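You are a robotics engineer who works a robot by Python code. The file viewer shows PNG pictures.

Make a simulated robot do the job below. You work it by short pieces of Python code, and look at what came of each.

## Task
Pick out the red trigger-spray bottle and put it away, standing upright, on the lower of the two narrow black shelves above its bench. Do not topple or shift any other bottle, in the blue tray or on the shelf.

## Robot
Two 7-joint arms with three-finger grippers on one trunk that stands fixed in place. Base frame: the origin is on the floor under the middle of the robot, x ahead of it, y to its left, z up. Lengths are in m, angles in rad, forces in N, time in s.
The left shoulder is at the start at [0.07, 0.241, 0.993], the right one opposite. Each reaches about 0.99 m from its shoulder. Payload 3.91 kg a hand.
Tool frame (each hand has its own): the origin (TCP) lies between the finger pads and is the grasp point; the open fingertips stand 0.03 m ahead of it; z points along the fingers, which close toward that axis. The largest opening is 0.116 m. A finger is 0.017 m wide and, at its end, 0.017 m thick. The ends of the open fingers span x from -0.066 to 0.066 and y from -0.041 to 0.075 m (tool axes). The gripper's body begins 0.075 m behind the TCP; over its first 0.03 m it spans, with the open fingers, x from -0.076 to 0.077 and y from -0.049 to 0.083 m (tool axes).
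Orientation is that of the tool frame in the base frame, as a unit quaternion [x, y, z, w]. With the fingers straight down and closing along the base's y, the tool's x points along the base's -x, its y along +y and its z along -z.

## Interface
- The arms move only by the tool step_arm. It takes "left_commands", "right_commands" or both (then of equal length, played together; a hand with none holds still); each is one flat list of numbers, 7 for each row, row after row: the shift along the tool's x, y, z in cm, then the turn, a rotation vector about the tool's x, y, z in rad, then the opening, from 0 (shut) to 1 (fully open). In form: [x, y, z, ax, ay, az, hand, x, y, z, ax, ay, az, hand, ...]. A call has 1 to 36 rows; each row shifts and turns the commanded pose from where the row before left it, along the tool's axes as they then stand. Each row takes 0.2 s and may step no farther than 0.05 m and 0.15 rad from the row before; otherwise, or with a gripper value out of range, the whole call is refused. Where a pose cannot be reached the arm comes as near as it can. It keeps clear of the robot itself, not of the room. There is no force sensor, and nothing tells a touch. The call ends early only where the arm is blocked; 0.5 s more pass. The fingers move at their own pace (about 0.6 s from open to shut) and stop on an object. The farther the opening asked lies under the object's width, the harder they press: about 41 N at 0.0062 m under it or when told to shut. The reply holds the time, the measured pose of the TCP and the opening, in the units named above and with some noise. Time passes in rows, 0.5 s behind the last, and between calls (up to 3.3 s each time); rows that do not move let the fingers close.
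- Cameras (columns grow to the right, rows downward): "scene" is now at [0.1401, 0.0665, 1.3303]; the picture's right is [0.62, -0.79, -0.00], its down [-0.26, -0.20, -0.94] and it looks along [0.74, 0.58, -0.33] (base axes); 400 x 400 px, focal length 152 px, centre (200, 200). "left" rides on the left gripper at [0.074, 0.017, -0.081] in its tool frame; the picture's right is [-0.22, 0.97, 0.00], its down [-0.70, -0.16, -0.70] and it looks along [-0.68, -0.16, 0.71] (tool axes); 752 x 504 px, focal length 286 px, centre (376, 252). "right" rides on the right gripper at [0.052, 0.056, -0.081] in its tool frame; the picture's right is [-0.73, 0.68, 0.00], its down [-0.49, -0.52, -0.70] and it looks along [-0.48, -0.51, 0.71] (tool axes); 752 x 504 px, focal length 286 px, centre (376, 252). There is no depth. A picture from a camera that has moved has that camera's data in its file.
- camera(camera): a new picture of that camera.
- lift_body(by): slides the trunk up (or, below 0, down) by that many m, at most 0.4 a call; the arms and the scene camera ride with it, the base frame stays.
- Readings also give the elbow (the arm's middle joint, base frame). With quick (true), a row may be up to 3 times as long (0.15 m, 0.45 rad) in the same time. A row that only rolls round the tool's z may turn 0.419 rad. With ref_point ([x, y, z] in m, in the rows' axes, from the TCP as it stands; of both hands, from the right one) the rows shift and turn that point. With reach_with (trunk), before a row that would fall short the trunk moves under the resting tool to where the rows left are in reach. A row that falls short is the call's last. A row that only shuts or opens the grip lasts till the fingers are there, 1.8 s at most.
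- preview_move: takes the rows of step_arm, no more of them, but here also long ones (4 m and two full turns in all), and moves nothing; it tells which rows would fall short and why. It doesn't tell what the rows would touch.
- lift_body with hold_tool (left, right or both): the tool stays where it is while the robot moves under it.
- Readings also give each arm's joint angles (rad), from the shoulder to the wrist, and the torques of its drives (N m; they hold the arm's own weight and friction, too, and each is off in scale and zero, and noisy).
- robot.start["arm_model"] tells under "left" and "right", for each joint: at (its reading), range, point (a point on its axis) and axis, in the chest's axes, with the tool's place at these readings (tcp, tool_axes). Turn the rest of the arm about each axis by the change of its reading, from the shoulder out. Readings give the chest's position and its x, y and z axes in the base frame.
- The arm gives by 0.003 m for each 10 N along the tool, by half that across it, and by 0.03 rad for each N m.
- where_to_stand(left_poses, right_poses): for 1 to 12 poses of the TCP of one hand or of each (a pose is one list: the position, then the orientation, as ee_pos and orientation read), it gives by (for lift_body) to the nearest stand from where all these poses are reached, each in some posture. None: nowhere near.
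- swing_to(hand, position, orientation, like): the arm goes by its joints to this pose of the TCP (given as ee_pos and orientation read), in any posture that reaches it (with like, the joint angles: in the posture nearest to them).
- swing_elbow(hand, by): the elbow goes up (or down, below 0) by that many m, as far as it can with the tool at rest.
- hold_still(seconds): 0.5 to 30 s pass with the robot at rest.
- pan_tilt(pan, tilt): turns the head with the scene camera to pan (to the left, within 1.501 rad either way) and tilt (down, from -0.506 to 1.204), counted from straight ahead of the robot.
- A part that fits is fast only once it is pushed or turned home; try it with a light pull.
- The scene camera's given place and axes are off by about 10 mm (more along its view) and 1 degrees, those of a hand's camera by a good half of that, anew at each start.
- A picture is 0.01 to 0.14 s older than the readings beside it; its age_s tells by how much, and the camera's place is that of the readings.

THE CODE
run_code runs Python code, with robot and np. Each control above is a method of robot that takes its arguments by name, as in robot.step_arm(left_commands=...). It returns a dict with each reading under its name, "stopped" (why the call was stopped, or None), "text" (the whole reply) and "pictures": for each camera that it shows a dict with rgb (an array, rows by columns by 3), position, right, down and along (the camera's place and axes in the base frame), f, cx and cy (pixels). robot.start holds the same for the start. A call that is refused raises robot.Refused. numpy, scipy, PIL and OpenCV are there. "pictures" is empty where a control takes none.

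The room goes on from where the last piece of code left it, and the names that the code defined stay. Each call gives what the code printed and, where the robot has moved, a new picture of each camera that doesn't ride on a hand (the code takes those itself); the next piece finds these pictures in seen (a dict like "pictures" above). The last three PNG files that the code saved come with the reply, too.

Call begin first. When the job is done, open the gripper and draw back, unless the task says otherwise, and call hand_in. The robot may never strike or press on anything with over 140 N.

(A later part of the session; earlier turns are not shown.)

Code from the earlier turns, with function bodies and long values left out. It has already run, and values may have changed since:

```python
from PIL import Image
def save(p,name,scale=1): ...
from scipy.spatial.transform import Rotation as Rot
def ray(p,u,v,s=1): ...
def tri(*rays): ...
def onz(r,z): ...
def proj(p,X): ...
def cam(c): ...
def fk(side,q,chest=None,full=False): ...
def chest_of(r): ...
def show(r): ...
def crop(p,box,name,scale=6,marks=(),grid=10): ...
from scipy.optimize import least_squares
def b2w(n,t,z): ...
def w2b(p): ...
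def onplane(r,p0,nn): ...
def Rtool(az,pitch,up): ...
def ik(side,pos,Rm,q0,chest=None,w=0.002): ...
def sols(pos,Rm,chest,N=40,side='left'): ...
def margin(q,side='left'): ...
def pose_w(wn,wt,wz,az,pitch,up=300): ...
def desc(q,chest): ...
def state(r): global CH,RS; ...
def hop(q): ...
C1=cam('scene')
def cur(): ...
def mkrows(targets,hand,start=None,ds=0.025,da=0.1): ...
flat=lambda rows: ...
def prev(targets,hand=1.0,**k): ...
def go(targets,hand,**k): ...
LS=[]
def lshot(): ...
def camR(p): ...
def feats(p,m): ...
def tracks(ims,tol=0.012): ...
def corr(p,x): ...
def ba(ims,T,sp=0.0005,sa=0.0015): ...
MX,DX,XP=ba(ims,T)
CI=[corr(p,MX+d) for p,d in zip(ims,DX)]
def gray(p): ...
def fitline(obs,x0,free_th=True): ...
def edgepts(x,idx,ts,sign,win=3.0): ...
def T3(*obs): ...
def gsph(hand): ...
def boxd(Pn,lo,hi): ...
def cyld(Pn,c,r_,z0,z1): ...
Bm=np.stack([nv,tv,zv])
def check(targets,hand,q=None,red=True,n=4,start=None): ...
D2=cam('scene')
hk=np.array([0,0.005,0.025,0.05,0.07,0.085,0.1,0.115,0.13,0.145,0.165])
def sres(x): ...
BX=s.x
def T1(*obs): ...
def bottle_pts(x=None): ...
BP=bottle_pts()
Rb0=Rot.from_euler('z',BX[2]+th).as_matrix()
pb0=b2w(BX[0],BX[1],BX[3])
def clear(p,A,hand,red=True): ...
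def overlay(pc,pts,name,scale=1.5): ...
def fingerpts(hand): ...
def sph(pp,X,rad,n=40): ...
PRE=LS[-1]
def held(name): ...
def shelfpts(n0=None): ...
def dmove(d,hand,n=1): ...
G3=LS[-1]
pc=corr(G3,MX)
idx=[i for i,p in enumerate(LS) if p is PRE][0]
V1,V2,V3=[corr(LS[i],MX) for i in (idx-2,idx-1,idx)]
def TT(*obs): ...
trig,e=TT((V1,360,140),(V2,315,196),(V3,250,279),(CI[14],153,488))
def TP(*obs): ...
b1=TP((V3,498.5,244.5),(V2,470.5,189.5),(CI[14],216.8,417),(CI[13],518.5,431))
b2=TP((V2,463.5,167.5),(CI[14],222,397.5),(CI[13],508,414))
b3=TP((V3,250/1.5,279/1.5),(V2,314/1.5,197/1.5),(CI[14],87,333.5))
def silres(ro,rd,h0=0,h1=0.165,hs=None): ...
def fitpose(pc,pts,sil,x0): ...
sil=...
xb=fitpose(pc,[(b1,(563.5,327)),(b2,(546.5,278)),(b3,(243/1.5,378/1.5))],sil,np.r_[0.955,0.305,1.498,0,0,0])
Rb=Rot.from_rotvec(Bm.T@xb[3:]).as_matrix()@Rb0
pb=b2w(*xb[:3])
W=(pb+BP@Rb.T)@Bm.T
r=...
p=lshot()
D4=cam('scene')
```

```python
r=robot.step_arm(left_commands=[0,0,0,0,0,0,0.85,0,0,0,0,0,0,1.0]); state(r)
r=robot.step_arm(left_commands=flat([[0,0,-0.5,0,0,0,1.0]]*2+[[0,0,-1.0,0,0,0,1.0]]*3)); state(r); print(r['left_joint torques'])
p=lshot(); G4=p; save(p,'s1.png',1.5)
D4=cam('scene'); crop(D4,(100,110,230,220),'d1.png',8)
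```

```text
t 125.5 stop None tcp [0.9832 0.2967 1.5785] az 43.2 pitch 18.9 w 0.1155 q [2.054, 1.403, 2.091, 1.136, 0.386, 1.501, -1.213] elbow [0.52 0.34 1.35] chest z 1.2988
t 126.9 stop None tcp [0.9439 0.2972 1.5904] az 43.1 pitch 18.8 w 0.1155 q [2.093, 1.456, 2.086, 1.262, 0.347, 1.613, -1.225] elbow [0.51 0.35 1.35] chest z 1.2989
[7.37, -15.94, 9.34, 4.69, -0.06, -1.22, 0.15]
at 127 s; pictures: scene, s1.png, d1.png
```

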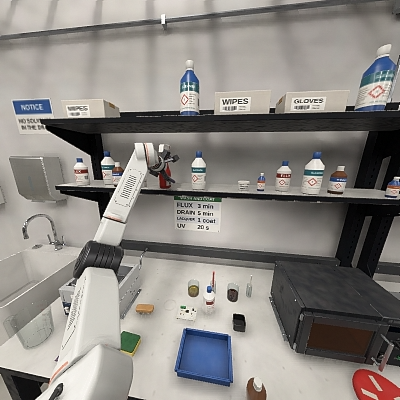

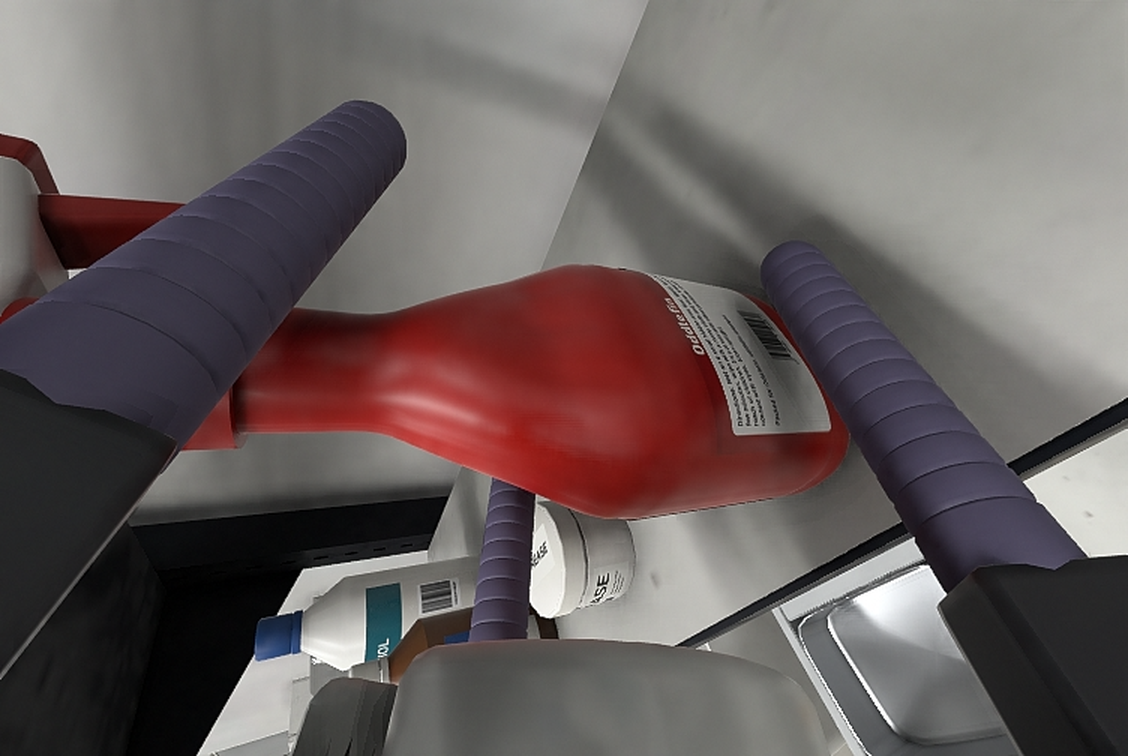

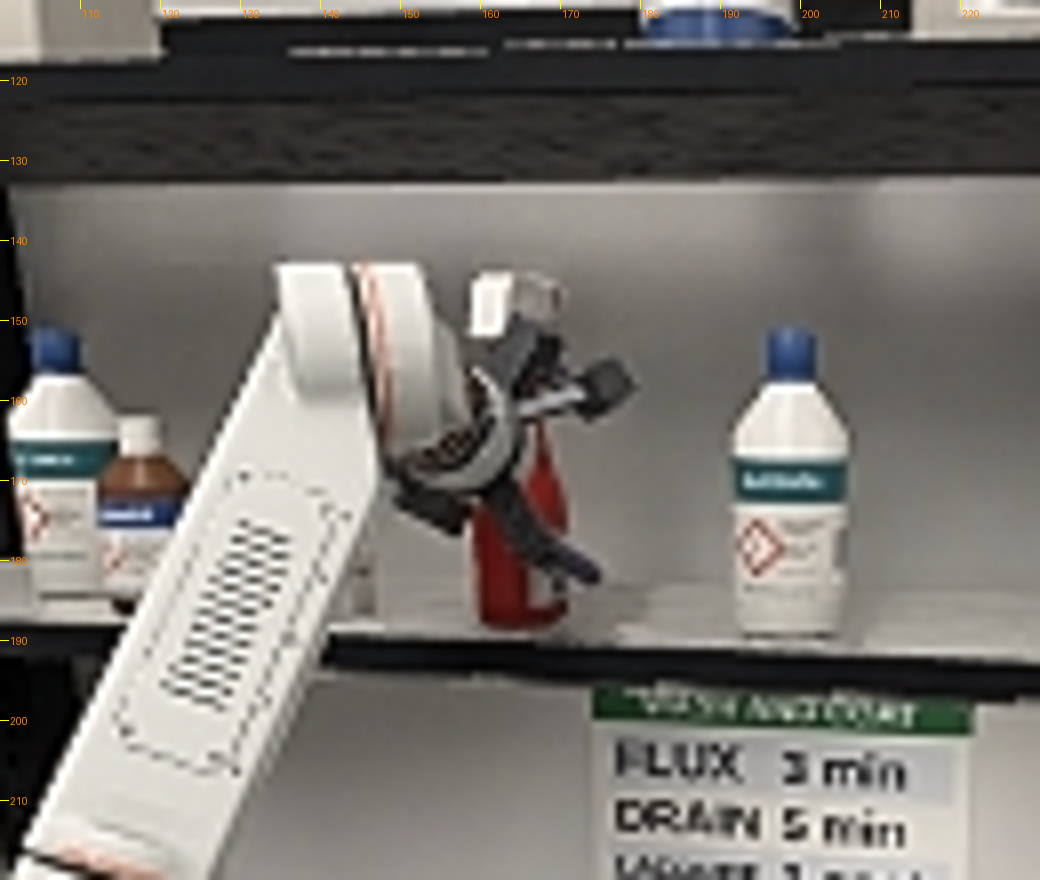

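```python
lc=Rb0.T@(b2w(0.5879,0.0132,0.8596)-pb0)
lt=TP((V3,470.5,297.5),(V2,442.7,219.7),(CI[14],193,433.5))
xb=fitpose(corr(G4,MX),[(b1,(772/1.5,361/1.5)),(b2,(762/1.5,311/1.5)),(lc,(832/1.5,431/1.5)),(lt,(735/1.5,435/1.5))],[(u/1.5,v/1.5) for u,v in [(300,308),(385,314),(480,288),(575,265),(650,273),(849,440),(810,487),(630,519),(500,481),(390,434),(260,432)]],np.r_[0.94,0.305,1.498,0,0,0])
r=robot.step_arm(left_commands=flat([[0,0,-1.25,0,0,0,1.0]]*8)); state(r)
p,A=cur()
r=go([(b2w(0.74,0.298,1.625),A)],1.0,ds=0.02)
p=lshot(); G5=p
Rb=Rot.from_rotvec(Bm.T@xb[3:]).as_matrix()@Rb0;pb=b2w(*xb[:3])
overlay(corr(p,MX),list(pb+BP.reshape(56,60,3)[::6,::3].reshape(-1,3)@Rb.T)+shelfpts(),'s1.png')
```

```text
[0.5868 0.0121 0.9008] [0.0002, 0.0002, 0.0003]
base n,t,z [0.9446 0.3044 1.4991] rot about n,t,z deg [-1.   1.2 -3.7] res 1.22
t 129.5 stop None tcp [0.8515 0.298  1.6238] az 43.2 pitch 18.9 w 0.1155 q [2.208, 1.515, 2.103, 1.492, 0.22, 1.915, -1.316] elbow [0.49 0.38 1.34] chest z 1.2973
t 131.2 stop None tcp [0.7382 0.2984 1.626 ] az 43.3 pitch 18.7 w 0.1155 q [2.302, 1.6, 2.149, 1.768, 0.072, 2.279, -1.459] elbow [0.47 0.4  1.32] chest z 1.2973
   err mm [-1.8  0.4  1. ] deg [ 0.14 -0.05  0.04]
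at 132 s; pictures: scene, s1.png
```

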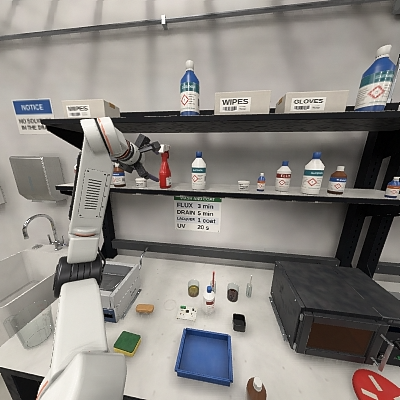

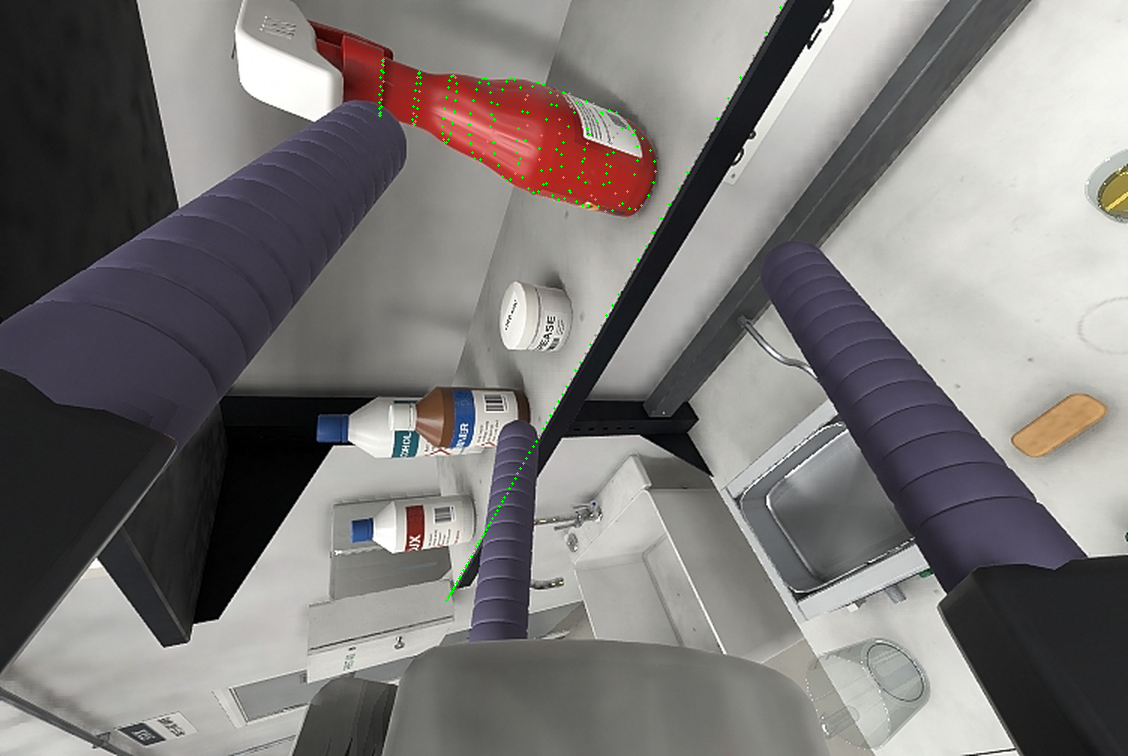

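```python
r=go([pose_w(0.40,0.34,1.72,0,8)],1.0)
p=lshot()
Image.fromarray(np.vstack([LS[4]['rgb'],p['rgb']]).astype(np.uint8)).save('cmp_hand.png')
r=go([pose_w(0.40,0.36,1.56,0,8)],1.0)
r=go([pose_w(0.44,0.40,1.40,0,8)],1.0)
robot.pan_tilt(pan=0.85,tilt=0.2); robot.hold_still(seconds=3)
C2=cam('scene')
a=Image.fromarray(np.asarray(C1['rgb']).astype(np.uint8)).crop((30,60,400,230)).resize((1110,510),Image.LANCZOS)
b=Image.fromarray(np.asarray(C2['rgb']).astype(np.uint8)).crop((30,60,400,230)).resize((1110,510),Image.LANCZOS)
Image.fromarray(np.vstack([np.array(a),np.array(b)])).save('cmp_shelf.png')
robot.pan_tilt(pan=0.8,tilt=0.9); C3=cam('scene')
a=Image.fromarray(np.asarray(D2['rgb']).astype(np.uint8)).crop((120,140,340,250)).resize((1100,550),Image.LANCZOS)
b=Image.fromarray(np.asarray(C3['rgb']).astype(np.uint8)).crop((120,140,340,250)).resize((1100,550),Image.LANCZOS)
Image.fromarray(np.vstack([np.array(a),np.array(b)])).save('cmp_bench.png')
robot.pan_tilt(pan=0.85,tilt=0.3)
```

```text
t 134.0 stop None tcp [0.5668 0.1864 1.6892] az 0.1 pitch 8.4 w 0.1155 q [2.52, 1.534, 2.241, 1.85, 0.833, 2.197, -1.511] elbow [0.47 0.39 1.35] chest z 1.2973
   err mm [ 5.2 -0.2  0.5] deg [-0.03  0.39  0.07]
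t 136.3 stop None tcp [0.5572 0.2056 1.5271] az -0.3 pitch 8.0 w 0.1155 q [2.627, 2.065, 2.026, 2.234, 1.18, 1.887, -1.445] elbow [0.39 0.43 1.18] chest z 1.2986
   err mm [-4.5 -1.  -1.6] deg [-0.06  0.05 -0.31]
t 138.2 stop None tcp [0.6053 0.246  1.3692] az -0.1 pitch 7.9 w 0.1155 q [2.7, 2.541, 1.766, 2.307, 1.257, 1.698, -1.791] elbow [0.28 0.39 1.04] chest z 1.2987
   err mm [ 3.7 -0.7  0.5] deg [ 0.06 -0.14 -0.15]
at 145 s; pictures: scene, cmp_hand.png, cmp_shelf.png, cmp_bench.png
```

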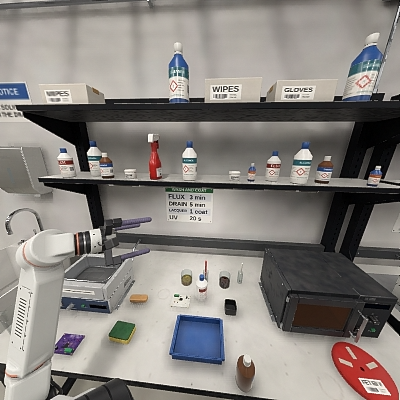

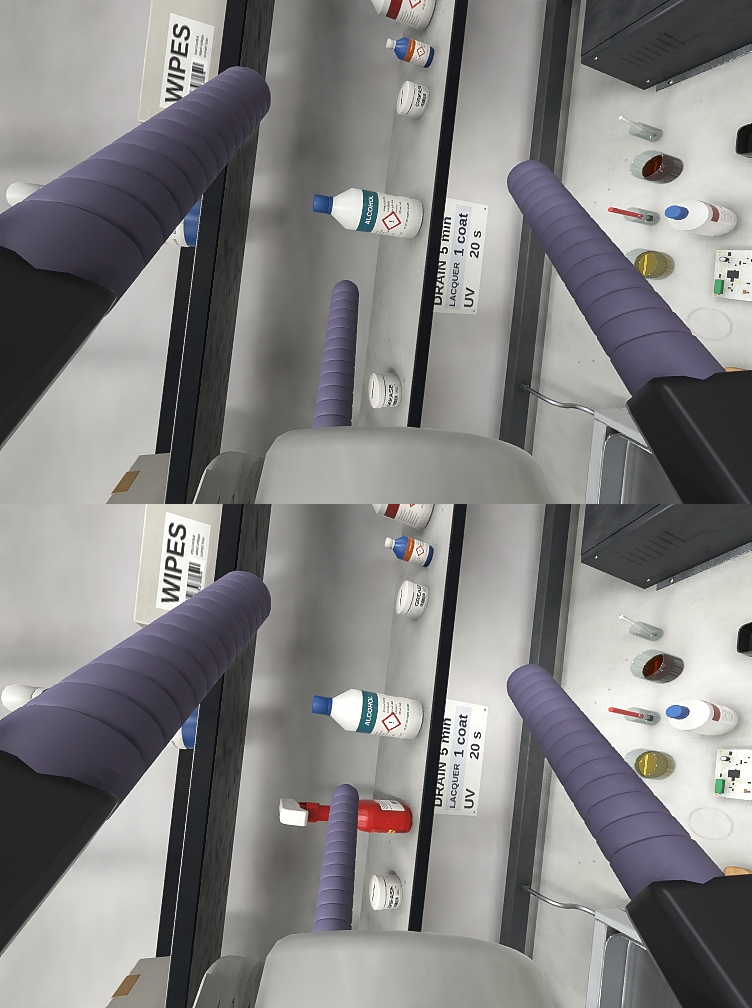

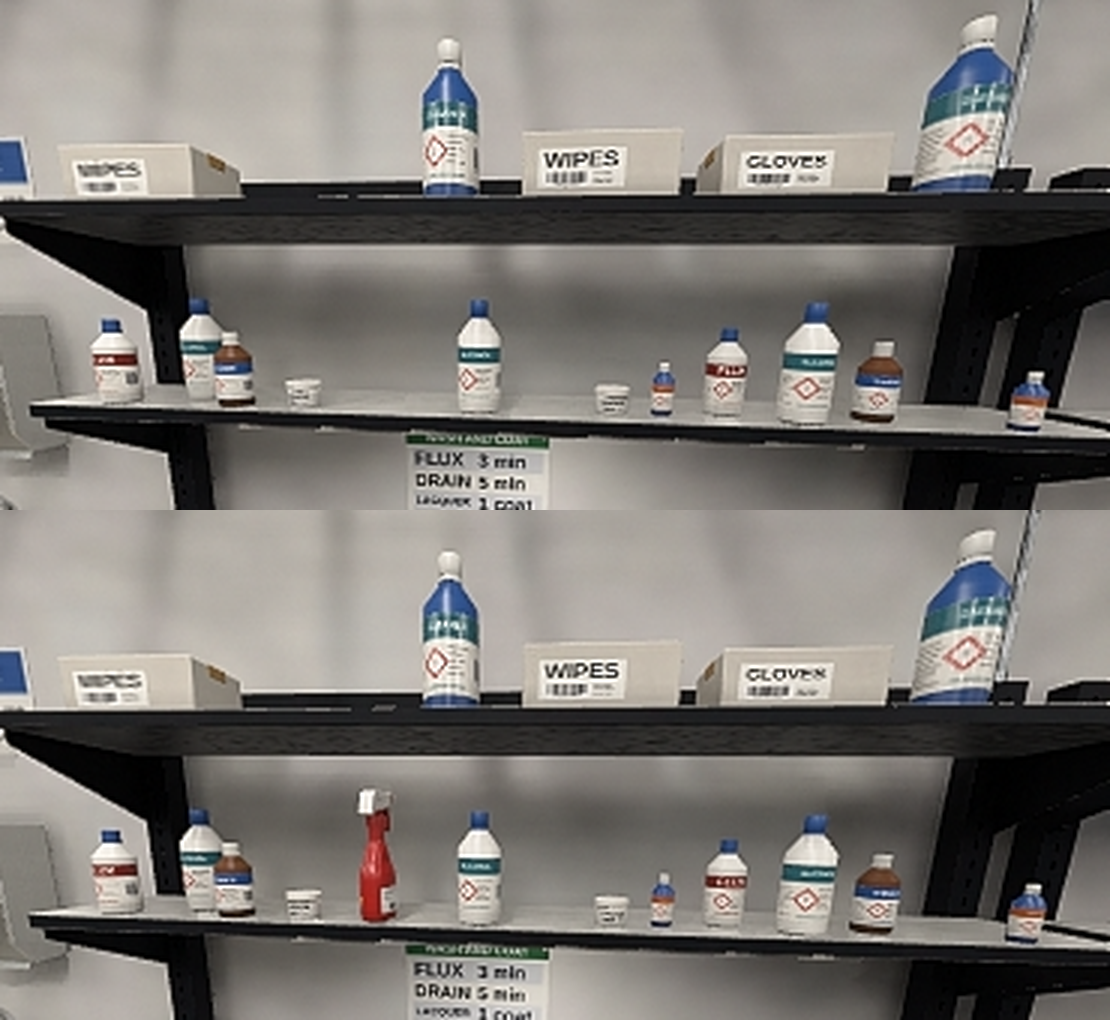

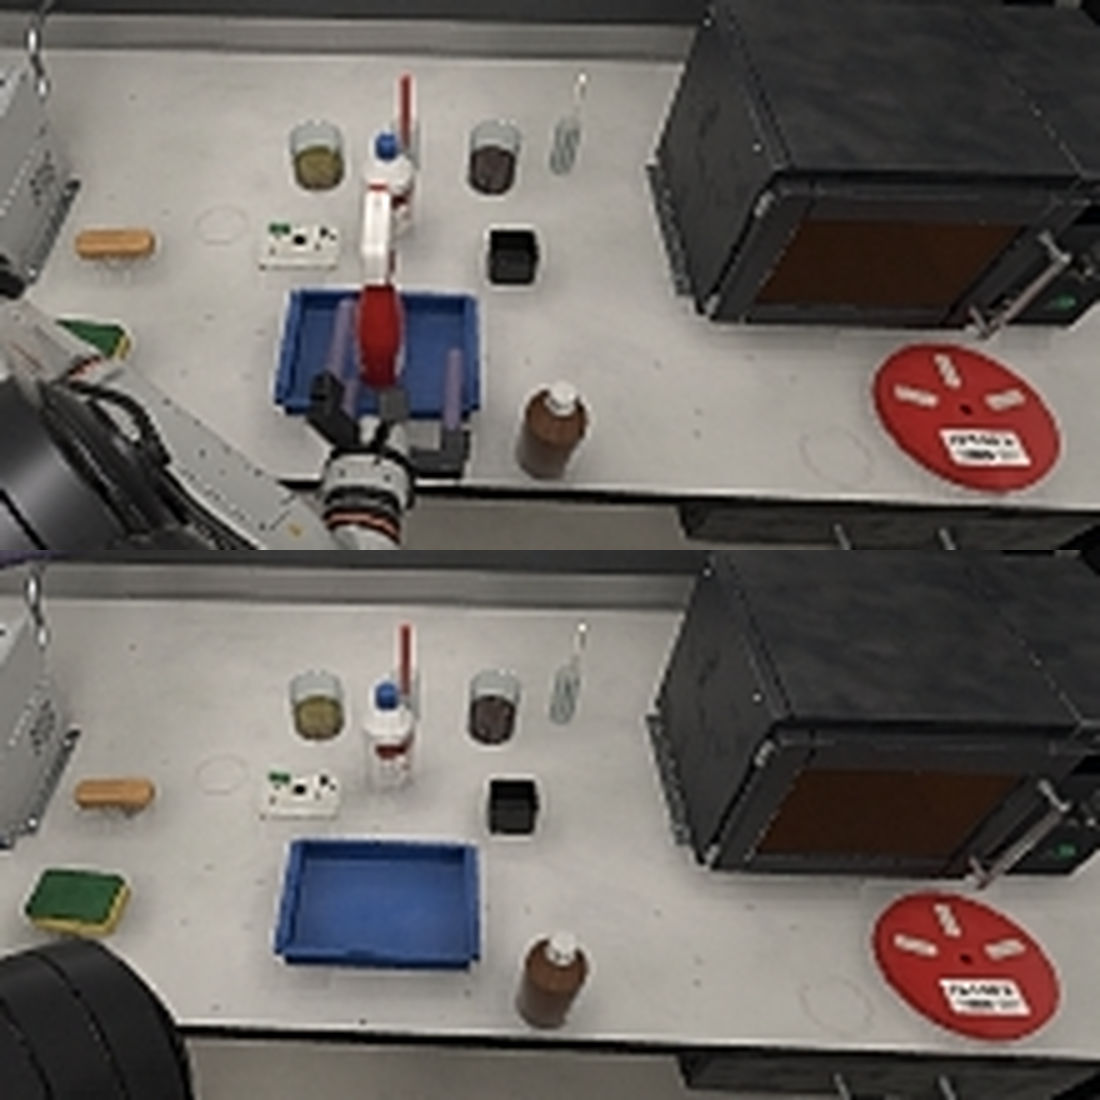

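```python
q=np.array([2.039,1.396,2.108,1.124,0.384,1.496,-1.216])
dt=np.array([-9.67,2.46,-19.12,-9.96,3.14,12.77,0.24])-np.array([8.37,-15.19,8.99,5.48,-0.04,-1.28,0.17])
p0,A0=fk('left',q);J=[]
for i in range(7):
    dq=np.zeros(7);dq[i]=1e-5;p1,A1=fk('left',q+dq)
    J.append(np.r_[(p1-p0)/1e-5,Rot.from_matrix(A1@A0.T).as_rotvec()/1e-5])
J=np.array(J)
w=np.linalg.lstsq(J,dt,rcond=None)[0];print('wrench',w.round(1),np.linalg.norm(w[:3]).round(1))
f=np.linalg.lstsq(J[:,:3],dt,rcond=None)[0];print('force only',f.round(1))
```

```text
wrench [ -9.1  -9.1 -43.8  -5.    8.    1.4] 45.7
force only [-10.4 -13.7 -65.4]
at 145 s; pictures: none, as the robot has not moved
```

Request:
hand_in()

```text
Handed in.
```

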